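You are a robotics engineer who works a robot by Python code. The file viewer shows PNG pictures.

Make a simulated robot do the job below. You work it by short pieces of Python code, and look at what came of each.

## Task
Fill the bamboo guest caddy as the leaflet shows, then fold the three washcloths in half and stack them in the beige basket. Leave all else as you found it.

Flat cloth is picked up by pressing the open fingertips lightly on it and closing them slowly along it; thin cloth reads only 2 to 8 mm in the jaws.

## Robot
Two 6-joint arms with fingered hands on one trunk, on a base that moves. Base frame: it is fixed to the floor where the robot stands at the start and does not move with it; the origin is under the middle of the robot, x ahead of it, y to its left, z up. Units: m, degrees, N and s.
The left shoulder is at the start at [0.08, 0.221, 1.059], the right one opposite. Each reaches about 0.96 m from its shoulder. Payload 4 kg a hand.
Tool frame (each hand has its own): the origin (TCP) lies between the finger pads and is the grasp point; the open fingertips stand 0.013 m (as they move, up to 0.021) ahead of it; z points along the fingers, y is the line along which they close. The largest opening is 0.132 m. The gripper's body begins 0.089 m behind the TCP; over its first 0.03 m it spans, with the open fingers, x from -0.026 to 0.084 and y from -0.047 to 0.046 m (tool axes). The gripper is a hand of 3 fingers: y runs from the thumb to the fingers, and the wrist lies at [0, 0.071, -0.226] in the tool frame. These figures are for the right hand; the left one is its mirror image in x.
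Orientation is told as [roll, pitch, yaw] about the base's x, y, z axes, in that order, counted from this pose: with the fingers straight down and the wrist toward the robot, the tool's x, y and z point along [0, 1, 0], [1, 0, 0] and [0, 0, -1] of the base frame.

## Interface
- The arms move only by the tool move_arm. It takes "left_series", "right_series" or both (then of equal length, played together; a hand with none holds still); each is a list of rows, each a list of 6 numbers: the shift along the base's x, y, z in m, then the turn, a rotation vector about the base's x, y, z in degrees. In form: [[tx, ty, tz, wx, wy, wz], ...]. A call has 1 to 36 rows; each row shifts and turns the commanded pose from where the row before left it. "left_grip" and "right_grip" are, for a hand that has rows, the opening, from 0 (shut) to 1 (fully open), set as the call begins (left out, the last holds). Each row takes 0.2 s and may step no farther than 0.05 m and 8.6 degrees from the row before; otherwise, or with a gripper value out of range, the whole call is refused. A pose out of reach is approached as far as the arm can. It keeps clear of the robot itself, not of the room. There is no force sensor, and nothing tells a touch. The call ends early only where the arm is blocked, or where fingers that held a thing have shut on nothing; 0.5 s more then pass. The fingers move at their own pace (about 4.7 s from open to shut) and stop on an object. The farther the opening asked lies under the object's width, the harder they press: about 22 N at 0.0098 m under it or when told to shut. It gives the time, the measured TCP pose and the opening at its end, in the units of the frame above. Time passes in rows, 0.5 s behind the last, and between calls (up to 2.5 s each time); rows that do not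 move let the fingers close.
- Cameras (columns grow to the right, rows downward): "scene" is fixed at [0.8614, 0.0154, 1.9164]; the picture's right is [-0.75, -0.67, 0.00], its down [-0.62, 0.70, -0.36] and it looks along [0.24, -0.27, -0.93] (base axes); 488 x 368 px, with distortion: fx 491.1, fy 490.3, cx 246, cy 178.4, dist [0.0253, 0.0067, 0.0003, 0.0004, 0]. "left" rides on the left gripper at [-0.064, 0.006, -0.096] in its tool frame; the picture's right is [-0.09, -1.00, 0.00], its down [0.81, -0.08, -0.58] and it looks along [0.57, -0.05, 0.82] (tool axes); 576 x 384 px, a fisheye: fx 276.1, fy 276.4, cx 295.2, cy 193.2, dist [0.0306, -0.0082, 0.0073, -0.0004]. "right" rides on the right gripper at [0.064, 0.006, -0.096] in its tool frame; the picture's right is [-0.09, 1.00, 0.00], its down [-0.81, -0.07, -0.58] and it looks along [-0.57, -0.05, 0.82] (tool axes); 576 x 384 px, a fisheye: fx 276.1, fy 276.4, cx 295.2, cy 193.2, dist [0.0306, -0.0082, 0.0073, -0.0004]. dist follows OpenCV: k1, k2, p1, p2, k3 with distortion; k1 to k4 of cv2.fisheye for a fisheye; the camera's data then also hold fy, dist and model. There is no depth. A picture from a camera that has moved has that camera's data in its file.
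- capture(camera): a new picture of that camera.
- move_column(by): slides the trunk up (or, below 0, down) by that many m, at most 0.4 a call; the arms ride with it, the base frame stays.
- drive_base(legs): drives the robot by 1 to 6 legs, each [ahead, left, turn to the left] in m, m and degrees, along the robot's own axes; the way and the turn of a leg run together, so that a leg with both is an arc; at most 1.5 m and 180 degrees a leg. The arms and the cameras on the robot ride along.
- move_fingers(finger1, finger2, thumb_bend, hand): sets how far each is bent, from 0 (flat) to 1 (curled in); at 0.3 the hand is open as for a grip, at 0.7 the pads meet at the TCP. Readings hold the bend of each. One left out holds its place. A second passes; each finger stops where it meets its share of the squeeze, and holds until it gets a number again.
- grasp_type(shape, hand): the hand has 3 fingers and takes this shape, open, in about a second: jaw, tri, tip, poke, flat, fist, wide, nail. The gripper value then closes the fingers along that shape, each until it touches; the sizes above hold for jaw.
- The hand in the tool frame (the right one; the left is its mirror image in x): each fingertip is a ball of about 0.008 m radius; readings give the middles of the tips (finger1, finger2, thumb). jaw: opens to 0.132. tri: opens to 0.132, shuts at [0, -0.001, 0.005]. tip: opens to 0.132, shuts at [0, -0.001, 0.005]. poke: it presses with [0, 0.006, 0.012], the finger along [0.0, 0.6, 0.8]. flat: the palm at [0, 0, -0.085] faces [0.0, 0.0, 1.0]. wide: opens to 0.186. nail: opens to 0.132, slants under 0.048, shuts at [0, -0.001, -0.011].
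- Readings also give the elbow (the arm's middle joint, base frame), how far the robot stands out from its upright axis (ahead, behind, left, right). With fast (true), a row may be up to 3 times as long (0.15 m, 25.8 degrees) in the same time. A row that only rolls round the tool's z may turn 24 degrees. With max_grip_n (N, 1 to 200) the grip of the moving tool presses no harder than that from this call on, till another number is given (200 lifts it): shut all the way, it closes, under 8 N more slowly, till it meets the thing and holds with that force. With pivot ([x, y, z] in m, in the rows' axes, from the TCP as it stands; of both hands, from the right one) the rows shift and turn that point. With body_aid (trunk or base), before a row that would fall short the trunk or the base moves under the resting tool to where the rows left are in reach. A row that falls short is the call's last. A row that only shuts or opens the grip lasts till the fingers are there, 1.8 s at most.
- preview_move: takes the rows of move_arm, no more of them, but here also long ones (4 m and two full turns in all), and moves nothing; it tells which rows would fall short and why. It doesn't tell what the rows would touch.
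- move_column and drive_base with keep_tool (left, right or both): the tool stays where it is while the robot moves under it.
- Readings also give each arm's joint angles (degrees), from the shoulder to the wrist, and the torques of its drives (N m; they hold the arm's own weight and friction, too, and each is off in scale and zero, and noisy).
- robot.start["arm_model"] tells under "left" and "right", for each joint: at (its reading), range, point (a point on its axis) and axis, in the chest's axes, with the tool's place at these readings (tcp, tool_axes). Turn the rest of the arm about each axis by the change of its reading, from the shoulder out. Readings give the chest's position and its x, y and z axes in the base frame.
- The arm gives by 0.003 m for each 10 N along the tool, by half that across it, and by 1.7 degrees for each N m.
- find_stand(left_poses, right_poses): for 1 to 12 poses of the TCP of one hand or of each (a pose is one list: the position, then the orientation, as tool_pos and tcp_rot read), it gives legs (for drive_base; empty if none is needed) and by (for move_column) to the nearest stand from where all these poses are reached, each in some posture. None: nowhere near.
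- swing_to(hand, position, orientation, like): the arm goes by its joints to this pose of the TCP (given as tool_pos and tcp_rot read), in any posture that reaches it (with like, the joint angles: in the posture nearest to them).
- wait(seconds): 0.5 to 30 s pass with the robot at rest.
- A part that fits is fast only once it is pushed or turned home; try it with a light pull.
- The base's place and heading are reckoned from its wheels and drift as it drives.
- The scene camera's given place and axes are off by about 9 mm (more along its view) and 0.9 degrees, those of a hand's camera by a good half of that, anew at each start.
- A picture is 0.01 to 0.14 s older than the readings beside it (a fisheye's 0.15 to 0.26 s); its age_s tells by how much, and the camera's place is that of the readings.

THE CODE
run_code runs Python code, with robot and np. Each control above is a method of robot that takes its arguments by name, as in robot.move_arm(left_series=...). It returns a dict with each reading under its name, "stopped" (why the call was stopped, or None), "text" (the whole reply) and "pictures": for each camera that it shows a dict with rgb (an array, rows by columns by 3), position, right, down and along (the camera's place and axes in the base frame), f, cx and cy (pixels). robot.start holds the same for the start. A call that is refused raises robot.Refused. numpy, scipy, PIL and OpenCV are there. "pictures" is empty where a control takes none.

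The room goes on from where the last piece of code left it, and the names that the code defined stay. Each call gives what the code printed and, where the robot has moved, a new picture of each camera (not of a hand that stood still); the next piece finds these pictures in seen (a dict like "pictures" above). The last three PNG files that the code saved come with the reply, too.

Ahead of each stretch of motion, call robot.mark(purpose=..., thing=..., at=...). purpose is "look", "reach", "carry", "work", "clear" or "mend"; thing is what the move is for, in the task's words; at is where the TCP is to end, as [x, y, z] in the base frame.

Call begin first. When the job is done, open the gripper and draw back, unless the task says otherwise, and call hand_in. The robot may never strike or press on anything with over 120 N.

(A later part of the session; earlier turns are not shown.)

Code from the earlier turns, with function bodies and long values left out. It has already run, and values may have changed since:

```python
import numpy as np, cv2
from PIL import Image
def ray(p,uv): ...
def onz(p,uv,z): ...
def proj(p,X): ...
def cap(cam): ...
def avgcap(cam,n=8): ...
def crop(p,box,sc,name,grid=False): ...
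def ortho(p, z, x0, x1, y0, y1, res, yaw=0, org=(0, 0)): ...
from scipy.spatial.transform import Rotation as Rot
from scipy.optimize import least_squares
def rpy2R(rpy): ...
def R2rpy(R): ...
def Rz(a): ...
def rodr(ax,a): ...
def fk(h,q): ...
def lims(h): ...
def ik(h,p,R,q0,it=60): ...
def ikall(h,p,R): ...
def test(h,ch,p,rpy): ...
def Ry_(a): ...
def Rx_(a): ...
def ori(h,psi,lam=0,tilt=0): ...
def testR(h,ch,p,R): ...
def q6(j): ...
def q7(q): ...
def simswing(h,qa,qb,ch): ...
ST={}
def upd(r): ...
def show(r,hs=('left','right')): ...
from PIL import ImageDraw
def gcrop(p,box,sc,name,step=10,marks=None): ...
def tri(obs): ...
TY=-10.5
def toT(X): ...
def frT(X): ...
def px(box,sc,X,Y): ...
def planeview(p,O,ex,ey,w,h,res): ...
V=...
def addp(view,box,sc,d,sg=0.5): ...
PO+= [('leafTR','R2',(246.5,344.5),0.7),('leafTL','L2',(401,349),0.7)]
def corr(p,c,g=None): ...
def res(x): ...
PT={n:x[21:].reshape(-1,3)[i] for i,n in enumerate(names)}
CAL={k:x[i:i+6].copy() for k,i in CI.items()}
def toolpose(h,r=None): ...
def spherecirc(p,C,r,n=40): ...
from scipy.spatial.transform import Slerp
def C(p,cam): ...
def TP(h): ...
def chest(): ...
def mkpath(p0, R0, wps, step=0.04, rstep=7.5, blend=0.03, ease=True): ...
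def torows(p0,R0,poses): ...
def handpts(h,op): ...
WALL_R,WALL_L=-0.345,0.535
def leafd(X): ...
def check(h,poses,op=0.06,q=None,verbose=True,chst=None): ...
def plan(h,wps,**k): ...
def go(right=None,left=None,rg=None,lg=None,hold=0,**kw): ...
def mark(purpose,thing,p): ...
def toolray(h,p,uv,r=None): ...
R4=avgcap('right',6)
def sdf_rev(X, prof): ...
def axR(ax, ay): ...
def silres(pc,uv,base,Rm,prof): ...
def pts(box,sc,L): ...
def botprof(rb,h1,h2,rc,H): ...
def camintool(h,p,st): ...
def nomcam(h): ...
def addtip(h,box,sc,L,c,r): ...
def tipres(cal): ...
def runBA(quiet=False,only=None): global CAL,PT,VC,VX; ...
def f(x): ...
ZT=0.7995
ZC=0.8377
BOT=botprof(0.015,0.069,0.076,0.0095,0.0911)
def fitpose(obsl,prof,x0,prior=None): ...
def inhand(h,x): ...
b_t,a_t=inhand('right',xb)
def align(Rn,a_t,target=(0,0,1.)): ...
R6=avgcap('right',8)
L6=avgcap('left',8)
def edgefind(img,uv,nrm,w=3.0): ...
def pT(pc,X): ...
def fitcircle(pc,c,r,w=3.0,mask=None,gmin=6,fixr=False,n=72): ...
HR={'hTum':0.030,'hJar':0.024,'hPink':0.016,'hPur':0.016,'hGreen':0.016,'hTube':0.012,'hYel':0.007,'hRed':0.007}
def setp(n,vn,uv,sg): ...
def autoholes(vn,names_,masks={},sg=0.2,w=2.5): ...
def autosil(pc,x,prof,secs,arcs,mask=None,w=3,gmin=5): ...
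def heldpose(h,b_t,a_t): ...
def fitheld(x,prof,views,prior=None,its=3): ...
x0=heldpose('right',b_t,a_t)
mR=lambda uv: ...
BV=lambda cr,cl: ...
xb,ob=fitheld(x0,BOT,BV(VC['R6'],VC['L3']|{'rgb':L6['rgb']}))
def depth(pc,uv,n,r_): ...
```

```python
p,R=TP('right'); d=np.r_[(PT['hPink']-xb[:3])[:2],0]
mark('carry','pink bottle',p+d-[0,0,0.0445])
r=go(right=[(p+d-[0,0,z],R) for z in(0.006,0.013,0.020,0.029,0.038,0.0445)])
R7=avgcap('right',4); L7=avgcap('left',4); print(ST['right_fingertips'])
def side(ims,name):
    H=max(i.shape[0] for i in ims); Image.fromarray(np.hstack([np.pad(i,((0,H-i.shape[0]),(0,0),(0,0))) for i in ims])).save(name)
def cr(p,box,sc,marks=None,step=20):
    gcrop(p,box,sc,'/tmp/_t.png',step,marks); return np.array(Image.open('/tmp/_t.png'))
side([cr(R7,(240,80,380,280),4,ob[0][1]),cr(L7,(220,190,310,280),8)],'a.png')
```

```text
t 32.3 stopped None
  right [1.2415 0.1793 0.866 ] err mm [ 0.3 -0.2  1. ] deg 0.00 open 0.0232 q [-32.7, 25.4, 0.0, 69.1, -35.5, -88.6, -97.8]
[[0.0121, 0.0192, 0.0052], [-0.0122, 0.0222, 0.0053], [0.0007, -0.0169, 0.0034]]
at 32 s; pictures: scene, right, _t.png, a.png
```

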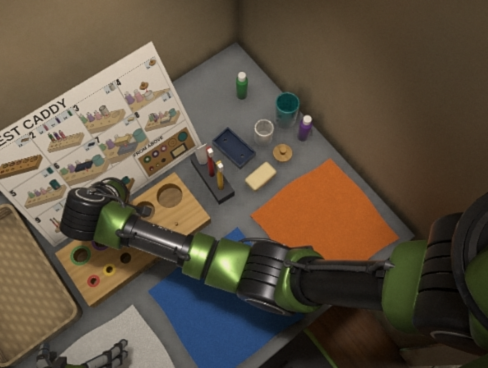

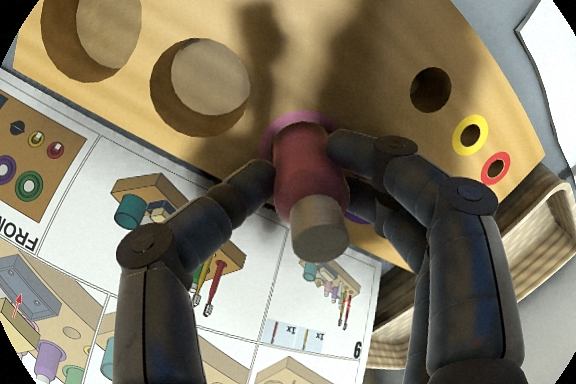

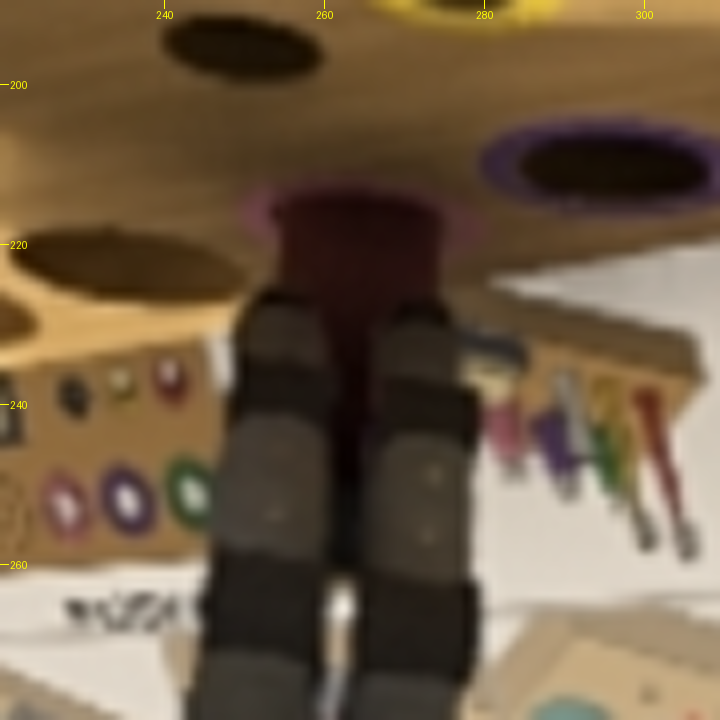

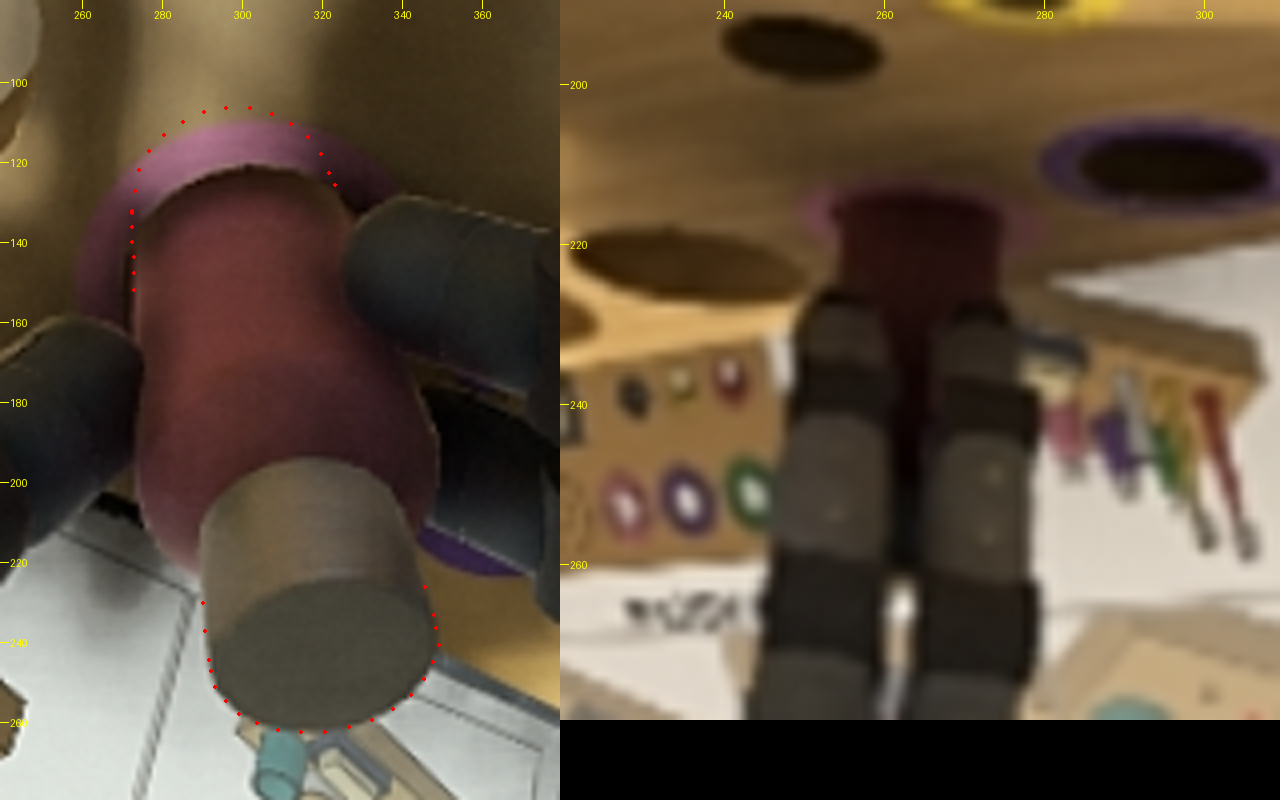

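```python
def cr(p,box,sc,marks=None,step=20):
    im=p['rgb'] if isinstance(p,dict) else p; x0,y0,x1,y1=box
    I=Image.fromarray(cv2.resize(im[y0:y1,x0:x1],None,fx=sc,fy=sc,interpolation=cv2.INTER_CUBIC)); d=ImageDraw.Draw(I)
    for x in range((x0//step+1)*step,x1,step):
        X=(x-x0+0.5)*sc; d.line([(X,0),(X,8)],fill=(255,255,0)); d.text((X-8,9),str(x),fill=(255,255,0))
    for y in range((y0//step+1)*step,y1,step):
        Y=(y-y0+0.5)*sc; d.line([(0,Y),(8,Y)],fill=(255,255,0)); d.text((10,Y-5),str(y),fill=(255,255,0))
    if marks is not None:
        for m in np.array(marks).reshape(-1,2):
            X=(m[0]-x0+0.5)*sc;Y=(m[1]-y0+0.5)*sc; d.ellipse([X-1.5,Y-1.5,X+1.5,Y+1.5],fill=(255,0,0))
    return np.array(I)
nc=corr(nomcam('right'),CAL['right'])
def onx(uv,x_): d=ray(nc,uv); o=nc['position']; return (o+d*((x_-o[0])/d[:,:1])).round(4)
print('f1',onx([(487,152),(514,207),(435,147),(499,201),(424.5,145.2),(490.5,194),(397,144),(470,194)],0.0215))
print('th',onx([(111,257),(110,258),(146,244)],0.011))
print('thumb outline',onx([(86,265),(100,340),(117,250),(116,380),(185,203)],0.008))
print('wall floor',toT(onz(VC['S'],[(400,352),(353,293)],0)))
print('table edge R4',toT(onz(VC['R4'],[(135.5,90),(139,140),(146,198)],ZT)))
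for n,r_ in(('tumtop',0.029),('jartop',0.023)):
    for vn in('R2','R3','R4'):
        c,rr,q,e=fitcircle(VC[vn],PT[n],r_,w=2.0); print(n,vn,c.round(4),round(rr,4),len(q),round(e,2))
Image.fromarray(cr(R4,(100,60,200,320),4)).save('a.png')
```

```text
f1 [[ 0.0215  0.0654 -0.0229]
 [ 0.0215  0.0557 -0.0516]
 [ 0.0215  0.0466 -0.0183]
 [ 0.0215  0.0525 -0.0486]
 [ 0.0215  0.0434 -0.0167]
 [ 0.0215  0.0516 -0.0455]
 [ 0.0215  0.0339 -0.0151]
 [ 0.0215  0.0452 -0.0447]]
th [[ 0.011  -0.0557 -0.05  ]
 [ 0.011  -0.0559 -0.0504]
 [ 0.011  -0.0449 -0.0445]]
thumb outline [[ 0.008  -0.0683 -0.0513]
 [ 0.008  -0.0485 -0.075 ]
 [ 0.008  -0.0584 -0.0443]
 [ 0.008  -0.0397 -0.0838]
 [ 0.008  -0.0405 -0.0213]]
wall floor [[ 0.514  -0.3401  0.    ]
 [ 0.7772 -0.3496  0.    ]]
table edge R4 [[ 1.2973 -0.3429  0.7995]
 [ 1.3324 -0.3432  0.7995]
 [ 1.3823 -0.3444  0.7995]]
tumtop R2 [ 1.2414 -0.3002  0.8803] 0.0273 70 0.26
tumtop R3 [ 1.2406 -0.2976  0.8803] 0.0286 36 0.16
tumtop R4 [ 1.2399 -0.298   0.8803] 0.0292 27 0.14
jartop R2 [ 1.2339 -0.2211  0.8558] 0.0232 72 0.1
jartop R3 [ 1.2315 -0.2194  0.8558] 0.023 38 0.08
jartop R4 [ 1.2313 -0.2192  0.8558] 0.0231 30 0.14
at 32 s; pictures: a.png
```

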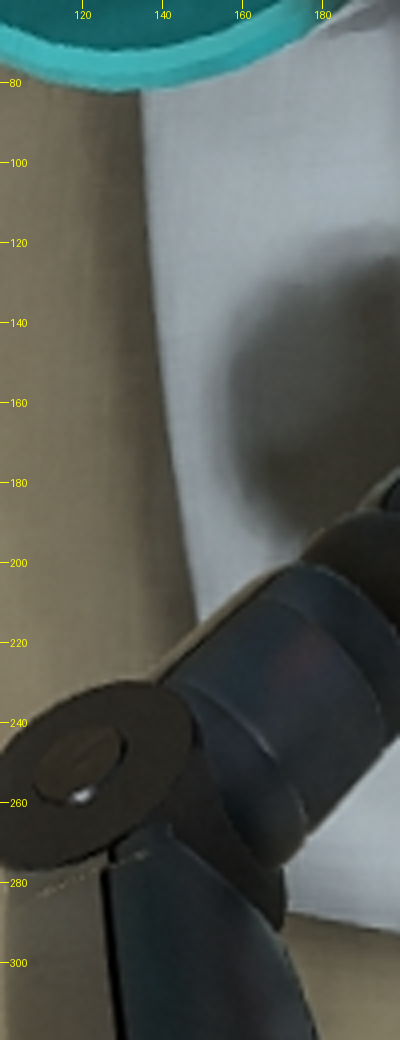

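```python
FT=np.array([0.008,0.0192,0.032,0.0372,0.0737]); FD=np.array([(0.026,-0.013),(0.0339,-0.0151),(0.0434,-0.0167),(0.0466,-0.0183),(0.0654,-0.0229)]); FM=np.array([(0.040,-0.043),(0.0452,-0.0447),(0.0516,-0.0455),(0.0535,-0.0486),(0.0557,-0.0516)])
def handsph(h,op):
    ty=op/2+0.008; sg=1 if h=='right' else -1; S=[]
    ch=[np.array([ty,0.005]),np.array([np.interp(ty,FT,FD[:,k]) for k in(0,1)]),np.array([np.interp(ty,FT,FM[:,k]) for k in(0,1)]),np.array([0.027,-0.088])]; rr=[0.008,0.0095,0.011,0.012]
    for x_,s_,dr in((0.012,1,0),(-0.012,1,0),(0,-1,0.001)):
        for i in range(3):
            for t in np.linspace(0,1,5):
                c=ch[i]*(1-t)+ch[i+1]*t; S.append((x_,s_*(c[0]+dr),c[1],rr[i]*(1-t)+rr[i+1]*t+dr))
    for x_ in(-0.020,0.0,0.03):
        for y_ in(-0.039,0,0.039):
            for z_ in(-0.097,-0.13): S.append((sg*x_,y_,z_,0.008))
    for x_ in(0.055,0.076):
        for y_ in(-0.039,0,0.039):
            for z_ in(-0.097,-0.12): S.append((sg*x_,y_,z_,0.008))
    S+=[(0,0.0,-0.145,0.04),(0,0.026,-0.172,0.042),(0,0.071,-0.226,0.055)]
    return np.array(S)
OB={'tum':('cyl',1.2405,-0.298,0.029,0.880),'jar':('cyl',1.2315,-0.2195,0.023,0.856),'lid':('cyl',1.169,-0.2315,0.023,0.812),'knob':('cyl',1.169,-0.2315,0.008,0.826),
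'green':('cyl',1.363,-0.255,0.015,0.891),'purple':('cyl',1.1741,-0.3022,0.015,0.891),'pink':('cyl',1.2423,0.1841,0.015,0.898),
'ybrush':('cyl',1.178,-0.050,0.012,0.98),'rbrush':('cyl',1.215,-0.052,0.012,0.98),'tube':('cyl',1.258,-0.056,0.017,0.915),
'holder':('box',1.222,-0.053,0.068,0.024,0.832,-4.7),'soap':('box',1.152,-0.146,0.021,0.038,0.82,3),'dish':('box',1.252,-0.1435,0.05,0.028,0.818,7),'caddy':('box',1.2085,0.1745,0.072,0.16,ZC,0.55),'basket':('box',1.275,0.44,0.155,0.095,0.86,0)}
def obd(o,X):
    if o[0]=='cyl': dx=np.hypot(X[:,0]-o[1],X[:,1]-o[2])-o[3]; dz=X[:,2]-o[4]; D=np.stack([dx,dz],1)
    else:
        Y=(X-np.array([o[1],o[2],0]))@Rz(o[6]); D=np.stack([np.abs(Y[:,0])-o[3],np.abs(Y[:,1])-o[4],X[:,2]-o[5]],1)
    return np.linalg.norm(np.maximum(D,0),axis=1)+np.minimum(D.max(1),0)
def clear(h,p,R,op,skip=(),extra=None):
    S=handsph(h,op)
    if extra is not None: S=np.vstack([S,extra])
    X=p+S[:,:3]@R.T; r_=S[:,3]; out={}
    for k,o in OB.items():
        if k not in skip: out[k]=(obd(o,X)-r_).min()
    out['wallR']=(X[:,1]-r_).min()-WALL_R; out['wallL']=WALL_L-(X[:,1]+r_).max(); out['leaf']=(leafd(X)-r_).min()
    if 'table' not in skip: out['table']=(X[:,2]-r_).min()-ZT
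    return out
def top3(c,n=3): return {k:round(float(v)*1000,1) for k,v in sorted(c.items(),key=lambda a:a[1])[:n]}
def pathclear(h,poses,op,skip=(),extra=None,start=None,n=4):
    p0,R0=start or TP(h); w={}
    for p1,R1_ in poses:
        sl=Slerp([0,1],Rot.from_matrix(np.array([R0,R1_])))
        for t in(0.25,0.5,0.75,1):
            for k,v in clear(h,p0*(1-t)+p1*t,sl(t).as_matrix(),op,skip,extra).items(): w[k]=min(w.get(k,9),v)
        p0,R0=p1,R1_
    print('  clear',top3(w,n)); return w
cp,cR=chest()
def reach(h,p,R,seed):
    q,e=ik(h,cR.T@(frT(p)-cp),cR.T@Rz(TY)@R,seed); L=lims(h); return q.round(0),round(e,4),round(np.minimum(q-L[:,0],L[:,1]-q).min())
out=[]
for zg in(0.862,):
  for psi in range(20,95,5):
    for lam in range(0,55,10):
        for tl in(-10,-5,0,5,10):
            R=ori('right',psi,lam,tl); p=np.array([1.1741,-0.3022,zg])-R@np.array([0,0.001,0.005])
            c=clear('right',p,R,0.038,('purple',)); out.append((min(c.values()),psi,lam,tl,top3(c),p,R))
for tl in(0,-5,5,-10,10):
    for o in sorted([o for o in out if o[3]==tl],key=lambda o:-o[0])[:4]: print(o[1:5],reach('right',o[5],o[6],[20,15,85,-40,-90,-70]))
```

```text
(50, 50, 0, {'tum': 8.1, 'wallR': 10.7, 'jar': 32.1}) (array([ 10.,  -6.,  95., -60., -78., -34.]), np.float64(0.0001), 37)
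(55, 50, 0, {'wallR': 7.4, 'tum': 9.9, 'knob': 34.7}) (array([ 12.,  -7.,  96., -59., -72., -38.]), np.float64(0.0), 43)
(50, 40, 0, {'tum': 6.8, 'wallR': 9.1, 'jar': 33.1}) (array([ 13.,  -2.,  96., -53., -84., -47.]), np.float64(0.0), 31)
(45, 50, 0, {'tum': 6.4, 'wallR': 13.3, 'jar': 29.3}) (array([  9.,  -4.,  93., -60., -84., -31.]), np.float64(0.0), 31)
(45, 50, -5, {'tum': 8.0, 'wallR': 11.0, 'jar': 32.3}) (array([ 11.,  -6.,  96., -57., -78., -33.]), np.float64(0.0002), 37)
(50, 50, -5, {'wallR': 7.6, 'tum': 9.7, 'jar': 35.1}) (array([ 13.,  -8.,  97., -57., -72., -37.]), np.float64(0.0), 43)
(45, 40, -5, {'tum': 6.5, 'wallR': 9.5, 'jar': 33.7}) (array([ 14.,  -3.,  97., -50., -84., -45.]), np.float64(0.0), 31)
(40, 50, -5, {'tum': 6.4, 'wallR': 13.7, 'jar': 29.9}) (array([ 10.,  -4.,  93., -58., -84., -29.]), np.float64(0.0), 31)
(55, 50, 5, {'tum': 8.3, 'wallR': 10.6, 'jar': 32.1}) (array([ 10.,  -5.,  94., -63., -78., -35.]), np.float64(0.0002), 37)
(60, 50, 5, {'wallR': 7.4, 'tum': 10.2, 'knob': 32.7}) (array([ 11.,  -7.,  96., -62., -72., -38.]), np.float64(0.0), 43)
(55, 40, 5, {'tum': 7.2, 'wallR': 8.9, 'jar': 32.7}) (array([ 11.,  -2.,  95., -57., -84., -48.]), np.float64(0.0), 31)
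(50, 50, 5, {'tum': 6.6, 'wallR': 12.9, 'jar': 28.8}) (array([  8.,  -3.,  92., -63., -84., -32.]), np.float64(0.0), 31)
(45, 50, -10, {'wallR': 8.0, 'tum': 9.6, 'jar': 35.4}) (array([ 14.,  -8.,  98., -54., -72., -36.]), np.float64(0.0), 43)
(40, 50, -10, {'tum': 8.0, 'wallR': 11.5, 'jar': 32.8}) (array([ 12.,  -6.,  96., -55., -78., -31.]), np.float64(0.0), 37)
(45, 40, -10, {'wallR': 6.8, 'tum': 7.9, 'jar': 37.0}) (array([ 16.,  -4.,  99., -46., -79., -48.]), np.float64(0.0), 36)
(35, 50, -10, {'tum': 6.6, 'wallR': 14.3, 'jar': 30.5}) (array([ 10.,  -4.,  94., -56., -83., -27.]), np.float64(0.0), 32)
(60, 50, 10, {'tum': 8.6, 'wallR': 10.6, 'knob': 31.2}) (array([  9.,  -5.,  93., -66., -78., -35.]), np.float64(0.0), 37)
(60, 40, 10, {'tum': 7.7, 'wallR': 8.9, 'jar': 32.6}) (array([ 10.,  -2.,  94., -60., -83., -48.]), np.float64(0.0), 32)
(65, 50, 10, {'wallR': 7.5, 'tum': 10.6, 'knob': 30.5}) (array([ 11.,  -7.,  95., -65., -72., -38.]), np.float64(0.0), 43)
(60, 30, 10, {'wallR': 6.9, 'tum': 7.2, 'jar': 33.2}) (array([ 12.,   2.,  92., -56., -89., -60.]), np.float64(0.0), 26)
at 32 s; pictures: none, as the robot has not moved
```

```python
Rg=ori('right',52,38,0); pg=np.array([1.1741,-0.3022,0.860])-Rg@np.array([0,0.0025,0.005])
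print(top3(clear('right',pg,Rg,0.038,('purple',))))
p,R=TP('right')
pre=pg-Rg[:,2]*0.05+[0,0,0.012]
pr=plan('right',[(p+[0,0,0.06],R),((1.12,0.07,0.975),ori('right',112,18)),((1.085,-0.10,0.97),ori('right',82,32)),(pre-Rg[:,2]*0.04,Rg),(pre,Rg)],step=0.045,blend=0.04)
q,_=check('right',pr,0.04); pathclear('right',pr,0.04,('pink',)); print(len(pr))
pa=mkpath(pre,Rg,[(pg,Rg)],step=0.02); pathclear('right',pa,0.038,(),start=(pre,Rg))
for psi in(140,150,160,170):
    Rp=ori('right',psi,38); pp=np.array([1.2428,0.2381,0.867])-Rp@np.array([0,0.0025,0.005]); print(psi,top3(clear('right',pp,Rp,0.04)),reach('right',pp,Rp,[-30,20,80,-30,-70,-110]))
```

```text
{'wallR': 6.3, 'tum': 7.8, 'jar': 35.0}
right 17 rows {'err': 0.0, 'marg': 10.379, 'wallR': 0.024, 'wallL': 0.257, 'leaf': 0.058, 'dq': 12.392, 'elbz': 1.041, 'mj': (6, 4)} q [ 12.  -6. 109. -52. -90. -56.] elb [ 0.75 -0.07  1.05] wr [ 1.08 -0.14  1.09]
  clear {'caddy': 16.0, 'wallR': 24.7, 'purple': 25.2, 'ybrush': 48.0}
17
  clear {'purple': 1.5, 'wallR': 6.3, 'tum': 7.8, 'jar': 35.0}
140 {'pink': -3.7, 'caddy': 13.9, 'table': 52.1} (array([-35.,   7.,  86., -38., -55., -80.]), np.float64(0.0), 60)
150 {'pink': 5.4, 'caddy': 13.9, 'leaf': 49.6} (array([-31.,   7.,  87., -27., -47., -94.]), np.float64(0.0), 60)
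160 {'pink': 12.1, 'caddy': 13.9, 'leaf': 47.6} (array([ -28.,    8.,   86.,  -13.,  -42., -112.]), np.float64(0.0), 60)
170 {'caddy': 13.9, 'pink': 19.4, 'leaf': 44.9} (array([ -24.,   10.,   84.,    2.,  -40., -132.]), np.float64(0.0), 40)
at 32 s; pictures: none, as the robot has not moved
```

```python
pre=pg+[0,0,0.05]
pa=mkpath(pre,Rg,[(pg,Rg)],step=0.02); pathclear('right',pa,0.040,(),start=(pre,Rg))
pr=plan('right',[(p+[0,0,0.06],R),((1.12,0.07,0.975),ori('right',112,18)),((1.09,-0.10,0.97),ori('right',82,32)),((1.14,-0.25,0.945),Rg),(pre,Rg)],step=0.045,blend=0.04)
check('right',pr,0.04); w=pathclear('right',pr,0.04,('pink',))
assert min(w.values())>0.004
mark('clear','pink bottle',p)
go(right=[],rg=0.305,hold=1)
mark('reach','purple bottle',pre)
go(right=pr)
R8=avgcap('right',8)
xq,ob=fitheld(np.r_[1.1741,-0.3022,ZT,0,0],BOT,[(C(R8,'right'),[(0.015,0.004,0.066,14),(0.0095,0.08,0.09,4)],[(0.015,0),(0.0095,0.0911)],None)],prior=lambda x:np.r_[(x[2]-ZT)/0.0005,x[3:]/0.001])
side([cr(R8,(160,20,420,260),4,ob[0][1])],'a.png'); print(ST['right_fingertips'])
```

```text
clear {'purple': 4.2, 'wallR': 5.7, 'tum': 7.4, 'jar': 34.4}
right 17 rows {'err': 0.0, 'marg': 10.597, 'wallR': 0.005, 'wallL': 0.257, 'leaf': 0.059, 'dq': 12.701, 'elbz': 1.041, 'mj': (5, 4)} q [ 14.  -2. 104. -51. -88. -57.] elb [ 0.77 -0.08  1.05] wr [ 1.1  -0.16  1.09]
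  clear {'wallR': 5.7, 'purple': 8.8, 'caddy': 16.2, 'tum': 32.1}
t 33.4 stopped None
  right [1.2416 0.179  0.865 ]  open 0.0414 q [-32.7, 25.4, 0.0, 69.0, -35.5, -88.5, -97.7]
t 38.1 stopped None
  right [ 1.1701 -0.3013  0.9143] err mm [-0.   1.   0.4] deg 0.37 open 0.0414 q [13.8, -2.1, 0.0, 105.1, -50.9, -88.4, -57.2]
pose [ 1.174  -0.3022  0.8015  0.0004  0.0003] sd [0.0001 0.0001 0.0001 0.0004 0.0004] res 0.54 3.9
pose [ 1.1738 -0.3021  0.8016  0.0002  0.0001] sd [0.0002 0.0002 0.0002 0.0004 0.0004] res 0.39 4.28
pose [ 1.1738 -0.3021  0.8016  0.0002  0.0001] sd [0.0002 0.0002 0.0002 0.0004 0.0004] res 0.39 4.26
[[0.012, 0.0282, 0.0052], [-0.0125, 0.028, 0.0053], [0.0007, -0.0291, 0.0036]]
at 38 s; pictures: scene, right, a.png
```

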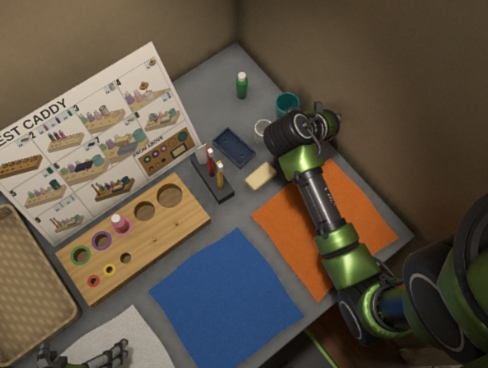

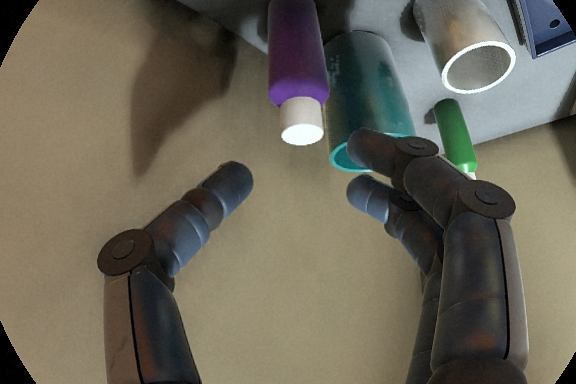

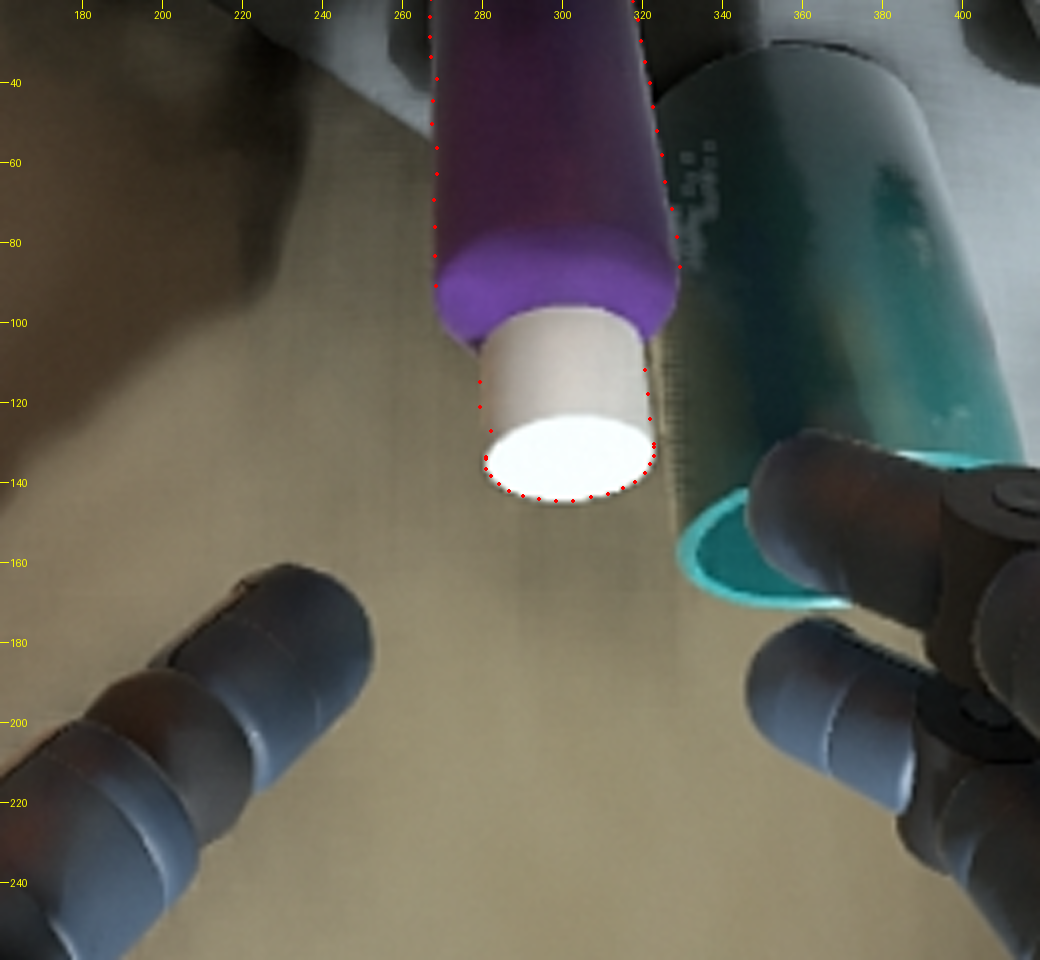

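```python
pg=np.array([1.1740,-0.3021,0.8565])-Rg@np.array([0,0.002,0.005])
pa=plan('right',[(pg+[0,0,0.035],Rg),(pg,Rg)],step=0.02); pathclear('right',pa,0.041)
mark('reach','purple bottle',pg)
go(right=pa)
go(right=[],rg=0.0,hold=1,max_grip_n=10); print(ST['right_fingertips'])
R9=avgcap('right',8)
xq,ob=fitheld(np.r_[1.174,-0.3021,ZT,0,0],BOT,[(C(R9,'right'),[(0.015,0.004,0.066,14),(0.0095,0.08,0.09,4)],[(0.015,0),(0.0095,0.0911)],lambda uv:(uv[:,1]<125)|(uv[:,1]>215))],prior=lambda x:np.r_[(x[2]-ZT-0.001)/0.001])
side([cr(R9,(180,10,420,300),4,ob[0][1])],'a.png')
```

```text
clear {'purple': 5.1, 'wallR': 5.9, 'tum': 7.1, 'jar': 32.7}
t 39.4 stopped None
  right [ 1.1702 -0.3018  0.86  ] err mm [-0.1 -0.  -0.4] deg 0.41 open 0.0414 q [13.5, -2.5, 0.0, 96.1, -52.2, -82.6, -49.6]
t 40.8 stopped None
  right [ 1.1702 -0.3018  0.8597]  open 0.0251 q [13.5, -2.5, 0.0, 96.1, -52.2, -82.6, -49.6]
[[0.0122, 0.0215, 0.0052], [-0.0122, 0.019, 0.0051], [-0.0003, -0.0202, 0.0034]]
pose [ 1.1715 -0.3013  0.8009 -0.0028  0.0093] sd [0.0001 0.     0.0001 0.0064 0.0048] res 1.26 3.49
pose [ 1.1713 -0.3013  0.8011 -0.0081  0.0036] sd [0.0001 0.     0.0001 0.0039 0.0031] res 0.65 2.29
pose [ 1.1709 -0.301   0.8012  0.0112 -0.0142] sd [0.0001 0.     0.0001 0.0029 0.002 ] res 0.47 1.82
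at 41 s; pictures: scene, right, a.png
```

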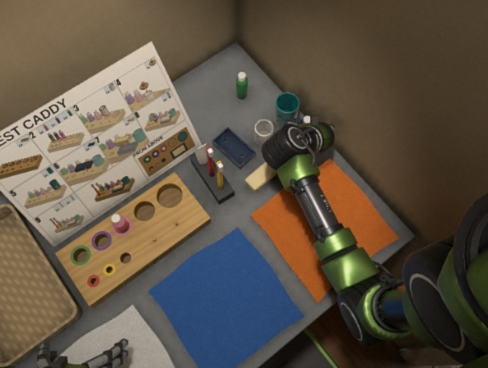

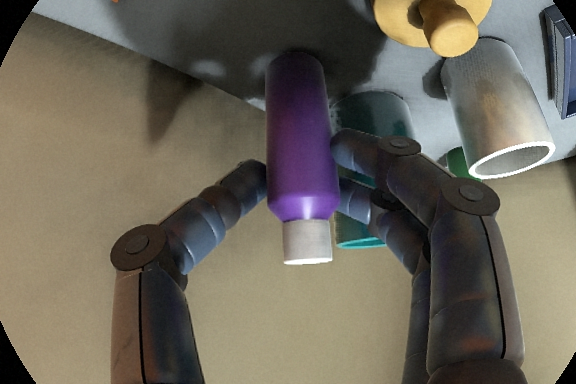

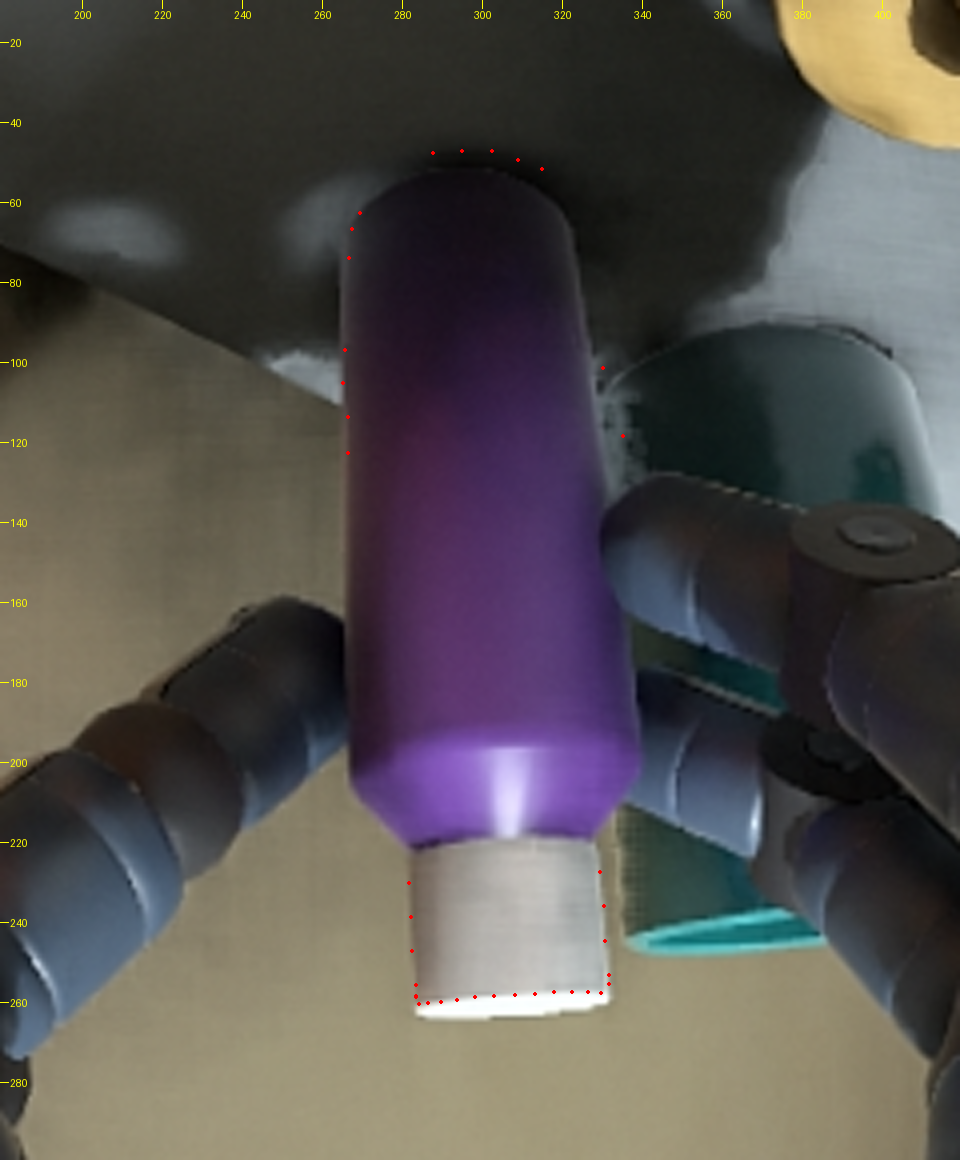

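```python
s9=pts((180,10),4,[(470,169),(400,185),(360,212),(545,192),(573,235),(341,280),(344,420),(348,560),(351,760),(583,330),(604,470),(637,700),(639,760),(411,880),(415,990),(601,870),(608,980),(440,1018),(500,1017),(560,1012)])
def f(x):
    prof=[(0,0),(0.015-x[6],0),(0.015,x[6]),(0.015,0.071),(0.0095,0.078),(0.0095,x[5]),(0,x[5])]
    return np.r_[silres(C(R9,'right'),s9,x[:3],axR(x[3],x[4]),prof),(x[2]-ZT-0.0002)/0.0003,(x[6]-0.001)/0.001]
so=least_squares(f,[1.174,-0.302,ZT,0,0,0.093,0.001],x_scale=[.001]*3+[.01]*2+[.001]*2,loss='soft_l1'); print(so.x,np.abs(so.fun).round(1))
b_t,a_t=inhand('right',so.x[:5]); print(b_t,a_t)
BOT=[(0,0),(0.014,0),(0.015,0.001),(0.015,0.071),(0.0095,0.078),(0.0095,0.093),(0,0.093)]
def heldsph(b_t,a_t,r_,H): return np.array([np.r_[b_t+a_t*z,r_] for z in np.linspace(r_*0.6,max(H-r_,r_*0.6),5)])
OB.pop('purple')
Rh=align(ori('right',160,38),a_t); ph=PT['hPur']+[0,0,0.012]-Rh@b_t
p,R=TP('right')
pr=plan('right',[(p+[-0.004,0.004,0.05],R),((1.11,-0.17,0.96),ori('right',72,36)),((1.10,-0.02,0.965),ori('right',110,34)),((1.17,0.20,0.975),ori('right',150,36)),(ph+[0,0,0.055],Rh),(ph,Rh)],step=0.045,rstep=8.2,blend=0.04)
check('right',pr,0.03); w=pathclear('right',pr[1:],0.025,(),heldsph(b_t,a_t,0.015,0.093),start=pr[0]); print(ph)
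def armpts(h,q):
    cp,cR=chest(); t,R,P,_=fk(h,q); W=toT(P@cR.T+cp); t=toT(cR@t+cp); R=Rz(-TY)@cR@R
    S=handsph(h,0.132 if h=='left' else 0.04); X=np.c_[t+S[:,:3]@R.T,S[:,3]]
    A=[np.r_[W[2]*(1-s_)+W[4]*s_,0.055] for s_ in np.linspace(0,1,8)]+[np.r_[W[1]*(1-s_)+W[2]*s_,0.065] for s_ in np.linspace(0.3,1,5)]
    return np.vstack([X,A])
def armgap(poses,h='right'):
    o='left' if h=='right' else 'right'; B=armpts(o,q6(ST[o+'_joint angles'])); q=q6(ST[h+'_joint angles']); cp,cR=chest(); m=9
    for p_,R_ in poses:
        q,e=ik(h,cR.T@(frT(p_)-cp),cR.T@Rz(TY)@R_,q); A=armpts(h,q)
        m=min(m,(np.linalg.norm(A[:,None,:3]-B[None,:,:3],axis=2)-A[:,None,3]-B[None,:,3]).min())
    print('  gap to other arm',round(m,3)); return m
armgap(pr)
```

```text
[ 1.1734 -0.305   0.7997  0.0032  0.0151  0.0943  0.0007] [0.5 0.3 0.3 0.4 0.  0.  0.3 0.6 0.1 1.  0.7 0.4 0.7 0.1 0.4 0.7 0.1 0.2 0.2 0.1 0.1 0.3]
[ 0.0336 -0.0003  0.0499] [-0.6131  0.0086 -0.79  ]
right 20 rows {'err': 0.0, 'marg': 14.412, 'wallR': 0.011, 'wallL': 0.269, 'leaf': 0.073, 'dq': 7.913, 'elbz': 1.01, 'mj': (9, 2)} q [ -28.    8.   93.  -12.  -49. -114.] elb [ 0.83 -0.03  1.06] wr [1.13 0.13 1.09]
  clear {'caddy': 6.7, 'wallR': 12.8, 'tum': 14.0, 'table': 15.9}
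[1.2417 0.2342 0.9105]
  gap to other arm 0.154
at 41 s; pictures: none, as the robot has not moved
```

```python
mark('carry','purple bottle',ph-[0,0,0.044])
go(right=pr); print(ST['right_fingertips'])
def viewR(vn,holes,masks={},n=8):
    # new right view, registered on the caddy holes
    p=avgcap('right',n); pc=C(p,'right'); ob=[]
    for nm in holes:
        r_=0.0134 if nm in('hYel','hRed') else HR[nm]
        try: c,rr,q,e=fitcircle(pc,PT[nm],r_,mask=masks.get(nm),fixr=True)
        except Exception: print('fail',nm); continue
        print('  ',nm,((c-PT[nm])*1000).round(1)[:2],len(q),round(e,2))
        if e<0.35 and len(q)>20: ob.append(c-PT[nm])
    return p,pc,(np.median(ob,0) if ob else np.zeros(3))
HR.update(hPink=0.0162,hPur=0.0162,hGreen=0.0162,hTube=0.0122,hJar=0.0242,hTum=0.0302)
R10=avgcap('right',8); L10=avgcap('left',8)
side([cr(R10,(180,10,420,300),3),cr(L10,(250,190,340,290),7)],'a.png')
```

```text
t 46.2 stopped None
  right [1.2416 0.2342 0.9106] err mm [-0.   0.   0.1] deg 0.23 open 0.0239 q [-27.9, 7.6, 0.0, 93.3, -11.8, -49.7, -114.4]
[[0.0122, 0.0215, 0.0052], [-0.0122, 0.019, 0.0051], [-0.0006, -0.0203, 0.0034]]
at 46 s; pictures: scene, right, a.png
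```

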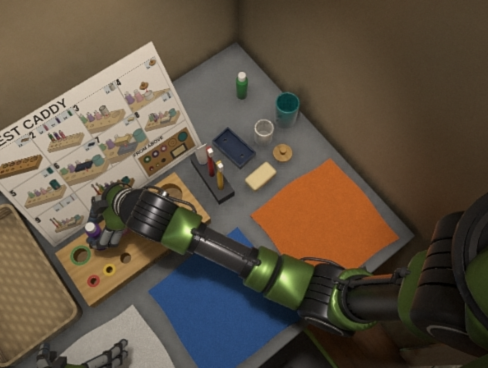

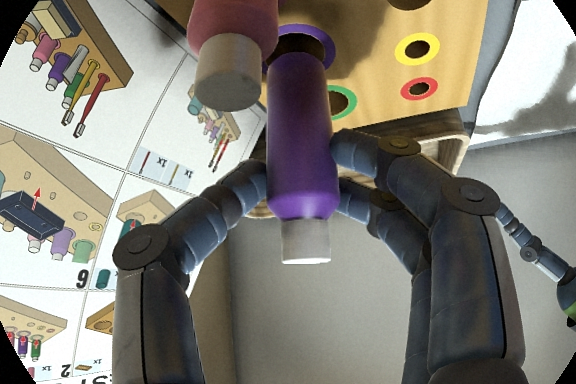

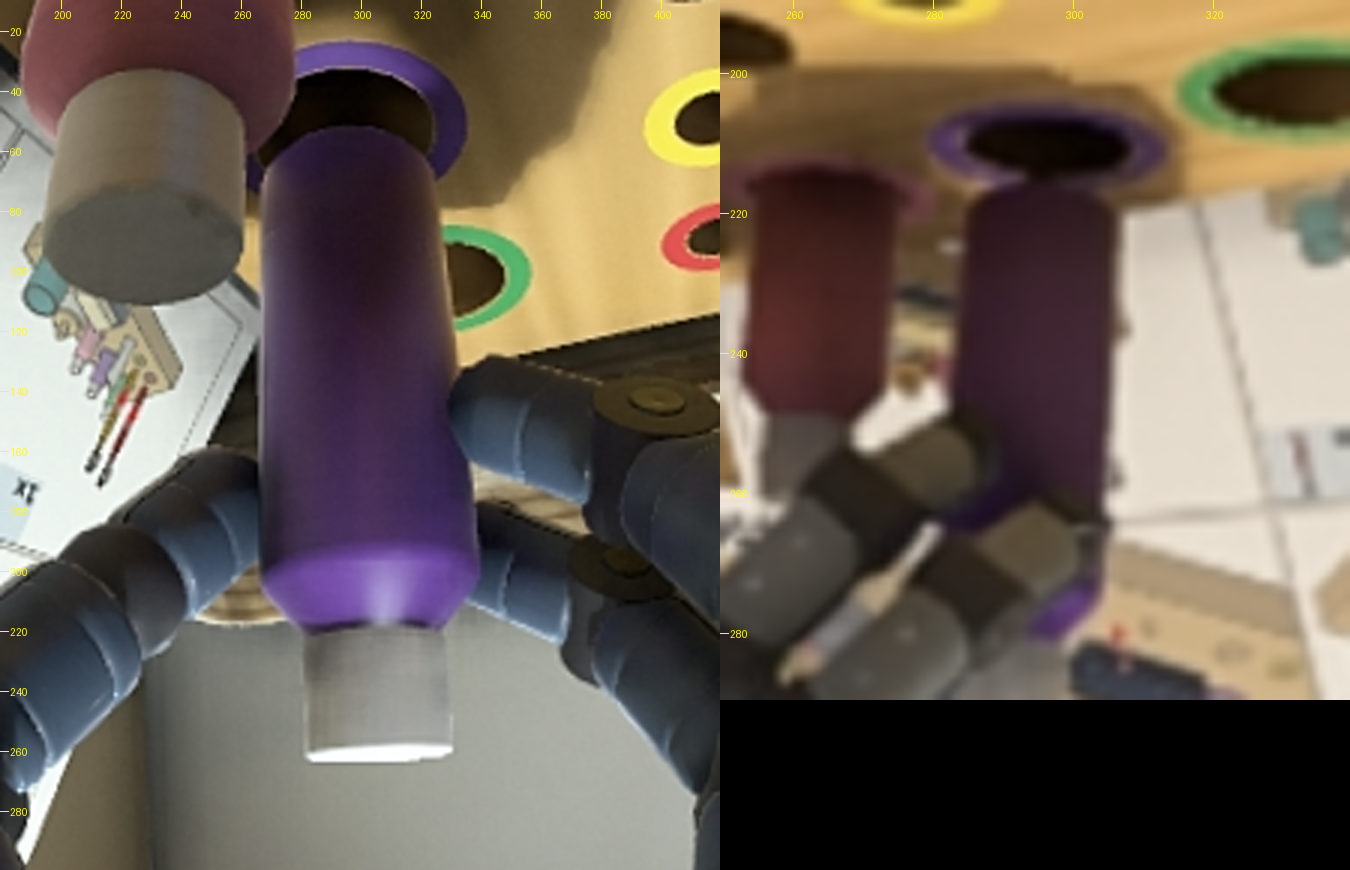

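```python
V['R10']=dict(p=R10,cam='right',grp=0)
autoholes('R10',['hYel','hRed','hPur','hGreen'],{'hPur':lambda uv:(uv[:,0]>282)&((uv[:,1]<50)|(uv[:,0]>322)),'hGreen':lambda uv:uv[:,0]>332},w=3)
print([a for a in PO if a[1]=='R10'])
runBA(only=['hP','hG','hJ','hTu','hR','hY'])
BOT=[(0,0),(0.014,0),(0.015,0.001),(0.015,0.0715),(0.0095,0.079),(0.0095,0.094),(0,0.094)]
x0=heldpose('right',b_t,a_t)
mR=lambda uv:((uv[:,1]<128)&((uv[:,1]>72)|(uv[:,0]>270)))|((uv[:,1]>222)&(uv[:,1]<256))|((uv[:,0]<290)&(uv[:,1]>120)&(uv[:,1]<156))
xb,ob=fitheld(x0,BOT,[(VC['R10'],[(0.015,0.004,0.066,14),(0.0095,0.082,0.09,3)],[(0.014,0)],mR),(VC['L3']|{'rgb':L10['rgb']},[(0.015,0.005,0.042,10)],[(0.014,0)],None)])
print('offset mm',((xb[:3]-PT['hPur'])*1000).round(1),'tilt deg',np.degrees(xb[3:]).round(1))
side([cr(R10,(240,10,360,280),3,ob[0][1]),cr(L10,(260,195,330,275),10,ob[1][1])],'a.png')
```

```text
[('hYel', 'R10', (np.float64(417.0064699506845), np.float64(49.51925460670762)), 0.2), ('hRed', 'R10', (np.float64(418.8710419261695), np.float64(88.83449366640612)), 0.2), ('hPur', 'R10', (np.float64(293.9462153166725), np.float64(54.74207654025341)), 0.2), ('hGreen', 'R10', (np.float64(325.0349610226158), np.float64(104.33169061550086)), 0.2)]
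rms 0.53
{'left': array([ 0.0001,  0.0029, -0.0017,  0.0763, -0.0723,  0.1728]), 'right': array([-0.0024,  0.0014,  0.0027, -0.6663,  0.2972, -0.3623]), 'scene': array([ 0.0056, -0.0087, -0.0003, -0.3115,  1.138 ,  0.0993])}
sd [0.0007 0.0005 0.0008 0.107  0.1413 0.1208 0.0005 0.0005 0.0007 0.1218 0.1242 0.1015] [0.0007 0.0005 0.0007]
tips [-0.1894  0.4525] [-1.  -0.2  0.3  0.5 -0.7 -0.7 -0.5 -0.4  0.8  1.1  0.9  0.3 -0.4 -0.1  0.1  0.3  0.3  0.5  0.1 -0.4 -0.  -0.1  0.1 -0.3 -0.3 -0.5 -0.6  0.3 -0.1 -0.5  1.
  0.7  0.4]
hGreen [1.2428 0.292  0.838 ]
hJar [1.2413 0.1242 0.8381]
hPink [1.2418 0.1841 0.8381]
hPur [1.2423 0.2379 0.838 ]
hRed [1.177  0.2996 0.8384]
hTube [1.1763 0.2177 0.8382]
hTum [1.2366 0.0574 0.8382]
hYel [1.1767 0.2596 0.8384]
pose [ 1.2423  0.2375  0.8503  0.006  -0.0278] sd [0.0001 0.0001 0.0002 0.0022 0.0048] res 0.68 2.65
pose [ 1.2423  0.2373  0.8505  0.0063 -0.0248] sd [0.0001 0.0002 0.0001 0.0033 0.0079] res 0.6 2.06
pose [ 1.2422  0.2372  0.8507  0.0077 -0.0228] sd [0.0001 0.0001 0.0001 0.0022 0.0049] res 0.46 1.34
offset mm [-0.1 -0.7 12.7] tilt deg [ 0.4 -1.3]
at 46 s; pictures: a.png
```

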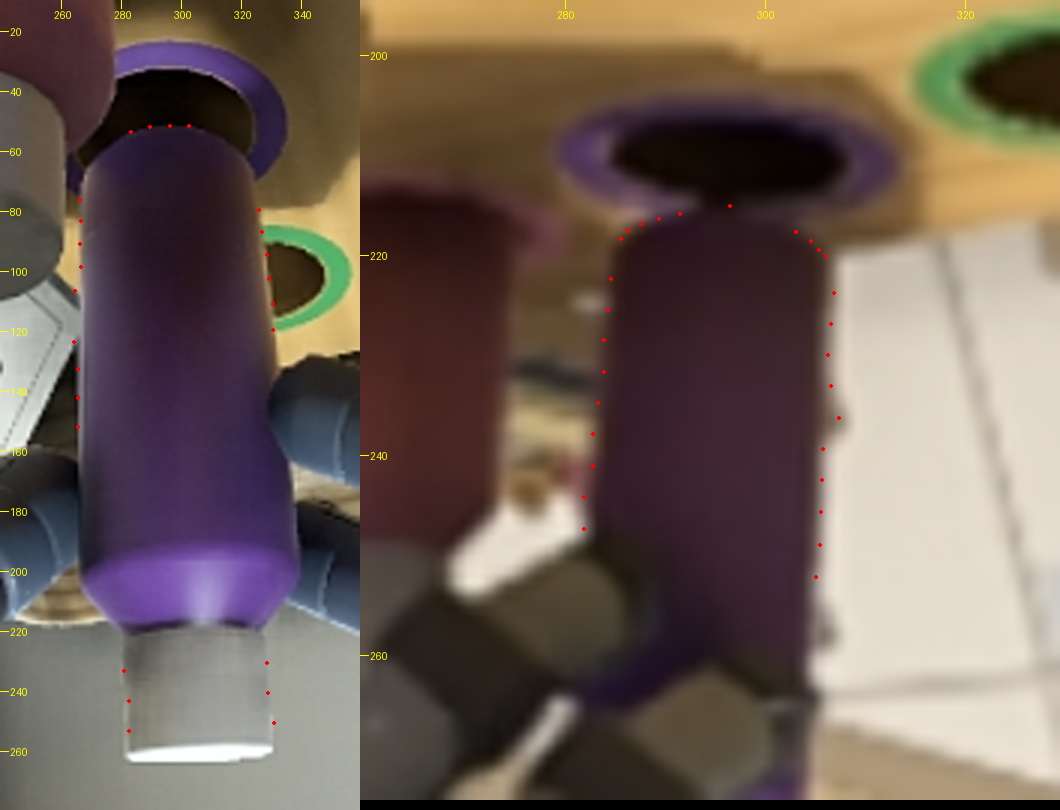

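```python
ZF=0.8065
def insertrows(h,xb,hole,zend,gain=0.8,zs=None):
    p,R=TP(h); b_t,a_t=inhand(h,xb); a=R@a_t; tgt=a+(np.array([0,0,1.])-a)*gain; tgt/=np.linalg.norm(tgt)
    Rn=align(R,a_t,tgt); z0=xb[2]; D=z0-zend
    fr=zs or [0.13,0.28,0.45,0.65,0.85,1.0]
    return [(np.r_[hole[:2],z0-D*f_]-Rn@b_t,Rn) for f_ in fr]
pi_=insertrows('right',xb,PT['hPur'],ZF,0.7); pathclear('right',pi_,0.04)
mark('carry','purple bottle',pi_[-1][0])
go(right=pi_)
R11=avgcap('right',4); L11=avgcap('left',4); print(ST['right_fingertips'])
side([cr(R11,(200,10,400,280),3,ob[0][1]),cr(L11,(240,190,340,280),8)],'a.png')
```

```text
clear {'pink': 7.7, 'caddy': 9.5, 'leaf': 47.5, 'table': 47.7}
t 47.8 stopped None
  right [1.2414 0.2354 0.8674] err mm [-0.  -0.5  1. ] deg 0.11 open 0.0239 q [-28.5, 7.6, 0.0, 86.2, -14.9, -43.1, -111.6]
[[0.0122, 0.0215, 0.0052], [-0.0122, 0.019, 0.0051], [-0.0006, -0.0203, 0.0034]]
at 48 s; pictures: scene, right, a.png
```

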